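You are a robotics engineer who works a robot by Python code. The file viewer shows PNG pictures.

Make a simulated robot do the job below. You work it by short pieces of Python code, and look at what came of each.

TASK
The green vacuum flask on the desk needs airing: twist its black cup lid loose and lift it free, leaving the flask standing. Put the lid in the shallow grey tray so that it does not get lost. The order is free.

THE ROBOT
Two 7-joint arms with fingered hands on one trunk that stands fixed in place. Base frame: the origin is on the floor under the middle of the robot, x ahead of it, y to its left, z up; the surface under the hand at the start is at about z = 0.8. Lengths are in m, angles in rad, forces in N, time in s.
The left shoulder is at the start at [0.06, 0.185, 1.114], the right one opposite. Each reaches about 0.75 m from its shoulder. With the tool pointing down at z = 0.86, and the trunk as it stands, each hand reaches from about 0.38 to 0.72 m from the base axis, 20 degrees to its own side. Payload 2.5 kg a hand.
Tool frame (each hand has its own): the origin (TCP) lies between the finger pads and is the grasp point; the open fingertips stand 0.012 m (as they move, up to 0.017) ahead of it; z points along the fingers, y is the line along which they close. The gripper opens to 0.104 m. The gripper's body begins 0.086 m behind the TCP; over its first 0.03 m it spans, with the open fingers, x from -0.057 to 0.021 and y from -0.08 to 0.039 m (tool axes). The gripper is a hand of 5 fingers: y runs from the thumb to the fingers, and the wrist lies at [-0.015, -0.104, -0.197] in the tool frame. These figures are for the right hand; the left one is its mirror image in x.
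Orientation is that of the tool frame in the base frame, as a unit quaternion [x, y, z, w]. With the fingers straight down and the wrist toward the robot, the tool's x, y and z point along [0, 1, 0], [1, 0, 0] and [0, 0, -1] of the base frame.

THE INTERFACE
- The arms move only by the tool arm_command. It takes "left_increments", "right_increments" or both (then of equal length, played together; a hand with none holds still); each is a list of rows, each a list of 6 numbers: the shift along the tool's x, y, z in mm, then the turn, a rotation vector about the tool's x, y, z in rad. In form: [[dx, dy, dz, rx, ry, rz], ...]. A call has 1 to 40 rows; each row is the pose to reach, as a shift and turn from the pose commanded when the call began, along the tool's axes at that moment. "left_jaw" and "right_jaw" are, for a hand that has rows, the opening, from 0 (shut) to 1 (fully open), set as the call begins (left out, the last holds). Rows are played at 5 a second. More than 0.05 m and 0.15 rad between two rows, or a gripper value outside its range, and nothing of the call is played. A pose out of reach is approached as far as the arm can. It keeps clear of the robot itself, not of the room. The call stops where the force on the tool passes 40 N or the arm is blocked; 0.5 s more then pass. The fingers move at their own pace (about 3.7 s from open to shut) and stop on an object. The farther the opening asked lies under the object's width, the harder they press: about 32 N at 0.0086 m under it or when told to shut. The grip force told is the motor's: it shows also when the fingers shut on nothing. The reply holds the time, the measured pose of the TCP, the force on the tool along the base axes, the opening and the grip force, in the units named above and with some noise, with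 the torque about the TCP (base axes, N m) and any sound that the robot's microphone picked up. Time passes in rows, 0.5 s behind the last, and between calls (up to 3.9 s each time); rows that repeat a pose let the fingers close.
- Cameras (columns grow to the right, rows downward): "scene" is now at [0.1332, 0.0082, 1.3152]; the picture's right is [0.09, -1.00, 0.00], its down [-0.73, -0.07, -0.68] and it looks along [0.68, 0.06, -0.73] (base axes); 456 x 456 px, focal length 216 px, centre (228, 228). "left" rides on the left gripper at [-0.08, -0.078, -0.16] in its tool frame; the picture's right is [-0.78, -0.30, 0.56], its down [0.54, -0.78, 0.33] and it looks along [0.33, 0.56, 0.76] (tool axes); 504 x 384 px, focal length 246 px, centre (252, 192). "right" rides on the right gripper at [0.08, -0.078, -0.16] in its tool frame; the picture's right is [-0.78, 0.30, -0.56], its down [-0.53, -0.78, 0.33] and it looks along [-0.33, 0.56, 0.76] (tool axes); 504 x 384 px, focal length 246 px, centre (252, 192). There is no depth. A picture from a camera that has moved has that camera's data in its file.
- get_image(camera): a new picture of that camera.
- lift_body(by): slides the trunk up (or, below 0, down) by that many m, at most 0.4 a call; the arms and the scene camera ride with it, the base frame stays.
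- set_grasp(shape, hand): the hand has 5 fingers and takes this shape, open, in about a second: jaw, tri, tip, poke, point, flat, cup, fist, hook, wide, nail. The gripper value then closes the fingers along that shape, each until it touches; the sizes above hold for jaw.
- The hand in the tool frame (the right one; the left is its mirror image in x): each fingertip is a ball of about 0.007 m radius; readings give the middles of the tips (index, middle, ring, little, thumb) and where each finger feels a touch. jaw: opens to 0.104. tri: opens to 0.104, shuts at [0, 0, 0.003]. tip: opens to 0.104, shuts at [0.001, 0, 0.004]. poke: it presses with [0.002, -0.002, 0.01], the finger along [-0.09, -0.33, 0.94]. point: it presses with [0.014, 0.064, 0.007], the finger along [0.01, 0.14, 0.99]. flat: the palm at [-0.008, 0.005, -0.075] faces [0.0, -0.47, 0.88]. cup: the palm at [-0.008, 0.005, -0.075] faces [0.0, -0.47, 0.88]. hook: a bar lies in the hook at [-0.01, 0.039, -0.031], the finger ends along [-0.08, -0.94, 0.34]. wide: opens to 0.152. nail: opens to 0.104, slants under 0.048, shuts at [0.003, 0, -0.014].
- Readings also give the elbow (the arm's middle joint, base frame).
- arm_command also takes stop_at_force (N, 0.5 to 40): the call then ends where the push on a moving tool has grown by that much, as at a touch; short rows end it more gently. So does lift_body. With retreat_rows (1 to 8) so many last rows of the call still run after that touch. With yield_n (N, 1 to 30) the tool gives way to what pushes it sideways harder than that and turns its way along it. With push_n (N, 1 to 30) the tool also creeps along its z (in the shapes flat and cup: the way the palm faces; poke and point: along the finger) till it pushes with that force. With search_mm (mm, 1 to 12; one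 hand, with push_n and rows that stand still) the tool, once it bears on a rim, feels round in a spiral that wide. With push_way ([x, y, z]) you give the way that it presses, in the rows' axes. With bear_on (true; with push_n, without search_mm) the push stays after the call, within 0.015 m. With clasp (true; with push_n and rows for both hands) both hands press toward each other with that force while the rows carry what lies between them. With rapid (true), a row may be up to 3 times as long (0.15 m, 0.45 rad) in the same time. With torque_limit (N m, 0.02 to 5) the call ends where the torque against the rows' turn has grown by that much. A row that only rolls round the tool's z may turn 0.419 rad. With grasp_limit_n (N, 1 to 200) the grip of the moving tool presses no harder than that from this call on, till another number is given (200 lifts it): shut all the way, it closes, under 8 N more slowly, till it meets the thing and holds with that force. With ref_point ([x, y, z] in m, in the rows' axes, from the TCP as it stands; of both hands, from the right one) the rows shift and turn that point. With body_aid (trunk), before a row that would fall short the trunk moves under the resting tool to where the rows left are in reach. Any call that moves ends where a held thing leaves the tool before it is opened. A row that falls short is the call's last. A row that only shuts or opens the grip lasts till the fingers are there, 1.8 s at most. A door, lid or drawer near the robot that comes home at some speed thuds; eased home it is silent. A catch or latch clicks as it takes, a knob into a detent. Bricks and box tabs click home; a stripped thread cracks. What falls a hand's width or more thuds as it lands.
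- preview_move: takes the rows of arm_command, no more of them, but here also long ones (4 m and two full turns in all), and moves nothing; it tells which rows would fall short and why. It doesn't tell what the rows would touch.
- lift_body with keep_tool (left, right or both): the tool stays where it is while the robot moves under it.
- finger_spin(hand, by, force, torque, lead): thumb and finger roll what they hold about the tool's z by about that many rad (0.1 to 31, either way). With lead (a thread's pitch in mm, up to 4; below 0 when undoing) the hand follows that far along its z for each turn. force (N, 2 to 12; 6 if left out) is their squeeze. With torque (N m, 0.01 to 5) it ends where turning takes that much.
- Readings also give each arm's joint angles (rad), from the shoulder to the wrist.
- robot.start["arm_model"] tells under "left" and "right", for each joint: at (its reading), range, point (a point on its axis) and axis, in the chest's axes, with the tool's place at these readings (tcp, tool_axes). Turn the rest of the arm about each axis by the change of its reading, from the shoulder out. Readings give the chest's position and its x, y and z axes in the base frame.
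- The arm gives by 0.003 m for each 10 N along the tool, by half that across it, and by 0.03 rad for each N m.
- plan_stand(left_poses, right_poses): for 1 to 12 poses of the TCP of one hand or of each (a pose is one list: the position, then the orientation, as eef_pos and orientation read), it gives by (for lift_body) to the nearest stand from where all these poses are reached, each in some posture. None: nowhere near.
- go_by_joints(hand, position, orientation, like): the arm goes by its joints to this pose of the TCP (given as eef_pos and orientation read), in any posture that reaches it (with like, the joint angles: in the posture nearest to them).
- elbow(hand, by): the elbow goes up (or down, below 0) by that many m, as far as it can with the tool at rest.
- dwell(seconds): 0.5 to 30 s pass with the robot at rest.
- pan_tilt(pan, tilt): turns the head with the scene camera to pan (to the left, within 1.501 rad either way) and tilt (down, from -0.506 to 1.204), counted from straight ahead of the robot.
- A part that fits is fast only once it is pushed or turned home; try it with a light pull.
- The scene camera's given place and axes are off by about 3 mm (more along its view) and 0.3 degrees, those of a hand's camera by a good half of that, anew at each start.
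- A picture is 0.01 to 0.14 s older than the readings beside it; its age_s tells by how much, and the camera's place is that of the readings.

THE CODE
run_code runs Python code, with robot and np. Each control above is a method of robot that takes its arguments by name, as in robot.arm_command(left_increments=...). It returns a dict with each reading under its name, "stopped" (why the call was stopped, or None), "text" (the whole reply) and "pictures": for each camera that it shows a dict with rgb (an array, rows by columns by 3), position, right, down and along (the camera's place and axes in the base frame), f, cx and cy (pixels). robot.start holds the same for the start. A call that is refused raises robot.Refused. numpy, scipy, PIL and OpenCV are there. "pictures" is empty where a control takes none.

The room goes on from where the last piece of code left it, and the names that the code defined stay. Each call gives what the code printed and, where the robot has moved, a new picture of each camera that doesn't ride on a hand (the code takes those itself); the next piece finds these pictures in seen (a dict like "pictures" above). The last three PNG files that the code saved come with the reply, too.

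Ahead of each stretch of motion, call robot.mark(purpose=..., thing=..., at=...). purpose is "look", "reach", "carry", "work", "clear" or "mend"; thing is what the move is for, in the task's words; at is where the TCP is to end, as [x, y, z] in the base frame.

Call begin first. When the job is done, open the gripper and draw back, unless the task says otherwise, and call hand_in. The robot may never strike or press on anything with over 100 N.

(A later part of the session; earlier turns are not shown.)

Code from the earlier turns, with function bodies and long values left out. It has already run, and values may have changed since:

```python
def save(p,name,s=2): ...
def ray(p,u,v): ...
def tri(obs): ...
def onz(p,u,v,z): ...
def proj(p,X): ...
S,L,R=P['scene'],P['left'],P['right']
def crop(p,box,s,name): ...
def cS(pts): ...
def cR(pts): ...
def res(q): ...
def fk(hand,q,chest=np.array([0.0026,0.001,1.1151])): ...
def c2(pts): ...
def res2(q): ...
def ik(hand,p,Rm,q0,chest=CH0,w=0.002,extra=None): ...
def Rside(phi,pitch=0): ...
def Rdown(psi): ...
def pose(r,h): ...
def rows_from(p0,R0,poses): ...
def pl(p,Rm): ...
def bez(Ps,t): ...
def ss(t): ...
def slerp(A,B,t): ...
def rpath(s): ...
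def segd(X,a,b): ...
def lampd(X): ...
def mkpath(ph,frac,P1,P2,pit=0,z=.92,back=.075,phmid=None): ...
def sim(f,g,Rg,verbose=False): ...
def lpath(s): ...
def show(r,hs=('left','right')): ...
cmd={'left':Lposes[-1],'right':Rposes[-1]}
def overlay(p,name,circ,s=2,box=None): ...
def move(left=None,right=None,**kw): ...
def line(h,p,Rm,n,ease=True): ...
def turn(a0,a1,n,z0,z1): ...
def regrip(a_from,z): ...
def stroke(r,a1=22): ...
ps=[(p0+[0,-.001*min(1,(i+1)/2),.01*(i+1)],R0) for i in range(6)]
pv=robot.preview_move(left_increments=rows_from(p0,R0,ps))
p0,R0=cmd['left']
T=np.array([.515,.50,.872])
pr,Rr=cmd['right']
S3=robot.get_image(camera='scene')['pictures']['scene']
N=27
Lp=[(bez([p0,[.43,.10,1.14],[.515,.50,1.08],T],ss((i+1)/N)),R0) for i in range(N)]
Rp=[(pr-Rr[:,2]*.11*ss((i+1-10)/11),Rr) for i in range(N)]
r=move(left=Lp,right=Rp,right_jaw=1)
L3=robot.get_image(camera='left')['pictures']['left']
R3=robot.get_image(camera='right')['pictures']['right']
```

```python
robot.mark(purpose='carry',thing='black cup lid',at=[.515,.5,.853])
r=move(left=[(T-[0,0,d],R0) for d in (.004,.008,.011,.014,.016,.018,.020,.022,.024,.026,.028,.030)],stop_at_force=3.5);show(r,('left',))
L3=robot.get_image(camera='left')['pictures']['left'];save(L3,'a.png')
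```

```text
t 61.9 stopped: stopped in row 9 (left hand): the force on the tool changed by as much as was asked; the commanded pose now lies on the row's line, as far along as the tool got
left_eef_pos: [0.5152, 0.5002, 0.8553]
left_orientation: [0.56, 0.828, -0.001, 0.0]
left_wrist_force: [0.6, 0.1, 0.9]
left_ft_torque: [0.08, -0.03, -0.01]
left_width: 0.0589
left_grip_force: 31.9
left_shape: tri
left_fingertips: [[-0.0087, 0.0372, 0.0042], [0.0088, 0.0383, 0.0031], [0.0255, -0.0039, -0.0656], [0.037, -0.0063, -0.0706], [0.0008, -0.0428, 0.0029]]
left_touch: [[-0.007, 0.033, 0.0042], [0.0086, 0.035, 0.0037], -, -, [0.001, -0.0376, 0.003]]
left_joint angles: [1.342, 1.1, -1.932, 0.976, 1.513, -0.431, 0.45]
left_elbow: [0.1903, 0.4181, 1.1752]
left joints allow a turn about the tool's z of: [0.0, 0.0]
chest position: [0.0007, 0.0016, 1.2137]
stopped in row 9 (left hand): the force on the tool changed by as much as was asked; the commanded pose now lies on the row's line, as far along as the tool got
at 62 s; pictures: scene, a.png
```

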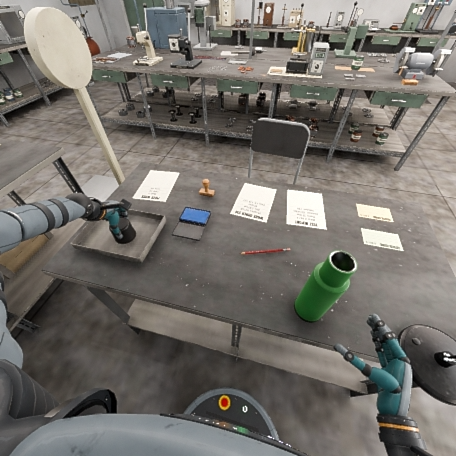

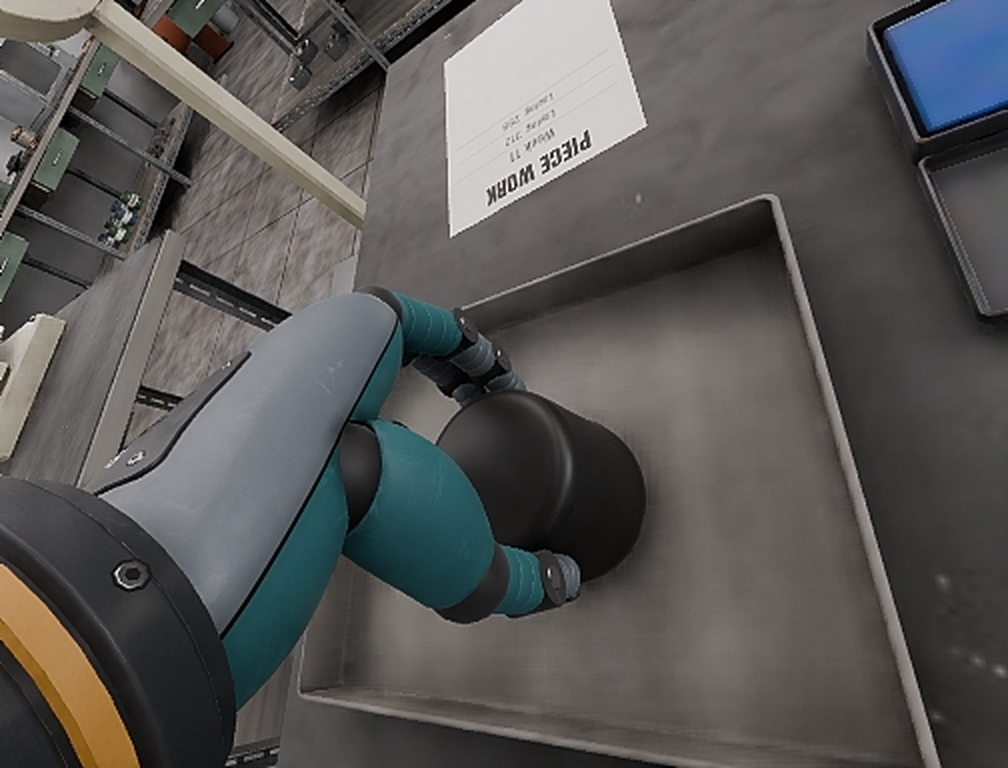

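```python
p0,R0=cmd['left'];E=np.array([.47,.45,1.0])
ps=[(p0,R0)]*6+[(bez([p0,p0+[0,0,.10],E],ss((i+1)/8)),R0) for i in range(8)]
robot.mark(purpose='clear',thing='black cup lid',at=E.tolist())
r=move(left=ps,left_jaw=1);show(r)
L3=robot.get_image(camera='left')['pictures']['left'];save(L3,'a.png')
S4=robot.get_image(camera='scene')['pictures']['scene'];overlay(S4,'b.png',[(.4065,-.1425,.81,.0374),(.4065,-.1425,1.056,.026),(.515,.5,.806,.036)],3)
save(robot.get_image(camera='right')['pictures']['right'],'c.png')
```

```text
t 66.8 stopped: None
left_eef_pos: [0.4691, 0.4493, 0.9987]
left_orientation: [0.559, 0.829, -0.001, 0.0]
left_wrist_force: [-0.1, 0.6, -0.5]
left_ft_torque: [0.0, -0.02, -0.02]
left_width: 0.0985
left_grip_force: 0.0
left_shape: tri
left_fingertips: [[-0.0078, 0.0592, 0.0033], [0.0091, 0.0587, 0.0041], [0.0246, -0.0071, -0.0555], [0.0359, -0.0085, -0.0626], [-0.0005, -0.0587, 0.0008]]
left_joint angles: [1.709, 1.452, -1.787, 1.642, 1.171, -0.965, 0.717]
left_elbow: [0.1128, 0.4509, 1.2161]
right_eef_pos: [0.3251, -0.2198, 0.9162]
right_orientation: [0.654, 0.271, 0.656, -0.262]
right_wrist_force: [0.7, 0.9, -0.7]
right_ft_torque: [-0.01, 0.01, -0.02]
right_width: 0.0958
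right_grip_force: 0.0
right_shape: jaw
right_fingertips: [[0.0062, 0.0576, 0.0029], [-0.0112, 0.0584, 0.0042], [-0.0285, 0.0595, 0.0013], [-0.0431, 0.0563, -0.0186], [0.0001, -0.0591, 0.0009]]
right_joint angles: [-0.784, 0.806, -0.257, 1.925, -2.108, -0.75, -2.075]
right_elbow: [-0.0606, -0.3765, 1.0684]
left joints allow a turn about the tool's z of: [1.396, -2.094]
chest position: [0.0008, 0.0006, 1.2143]
at 68 s; pictures: scene, a.png, b.png, c.png
```

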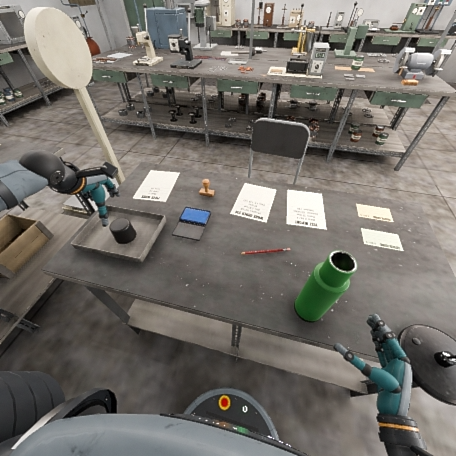

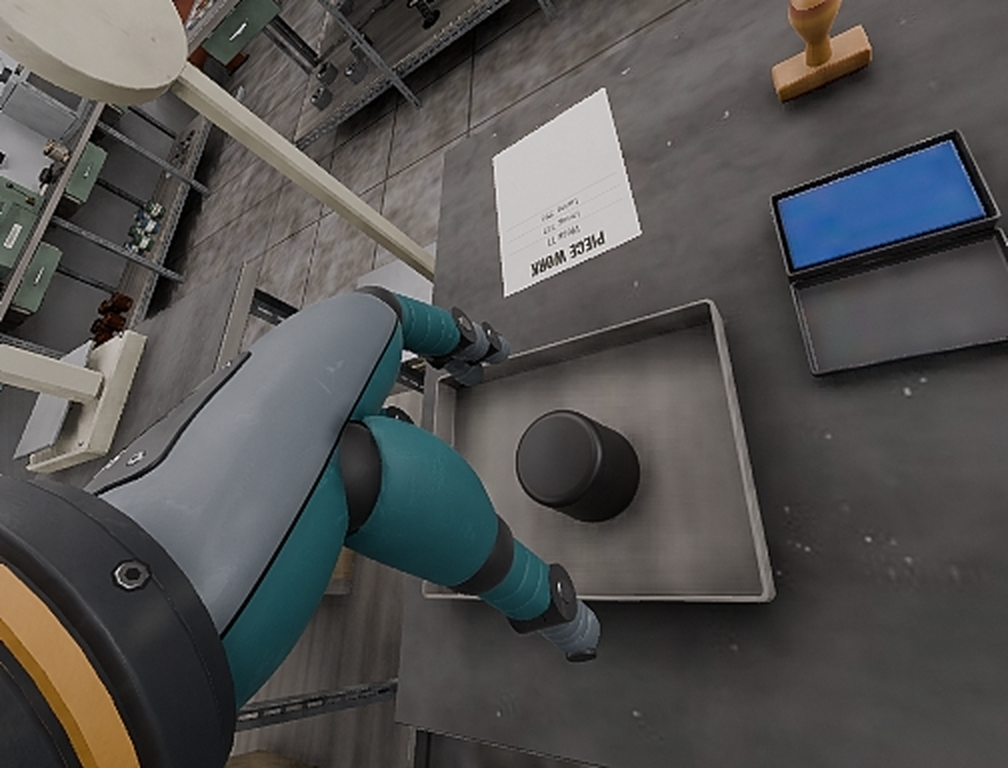

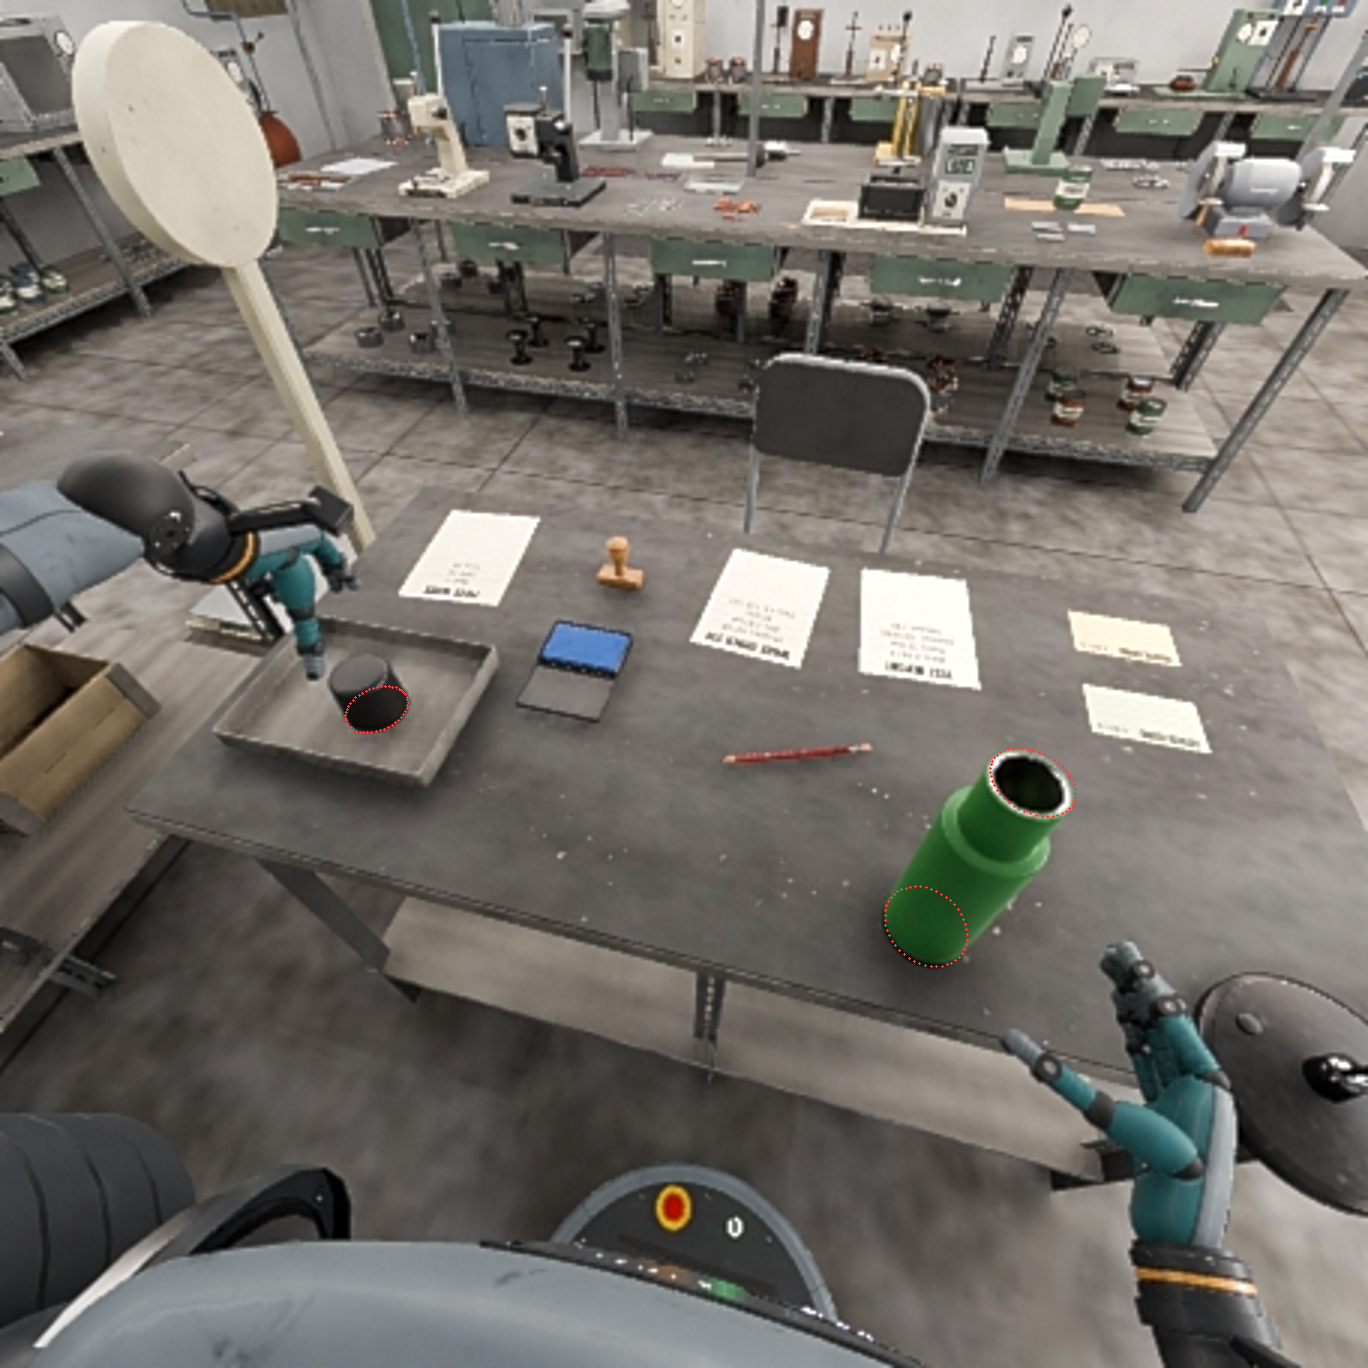

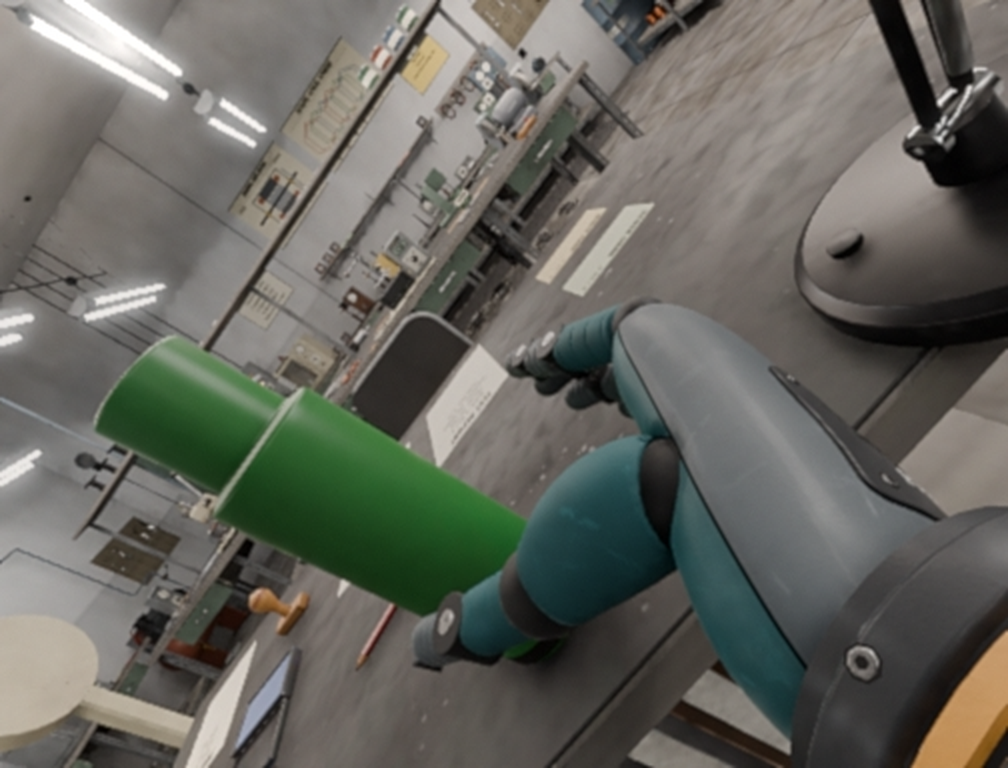

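Request:
hand_in()

```text
Handed in.
```

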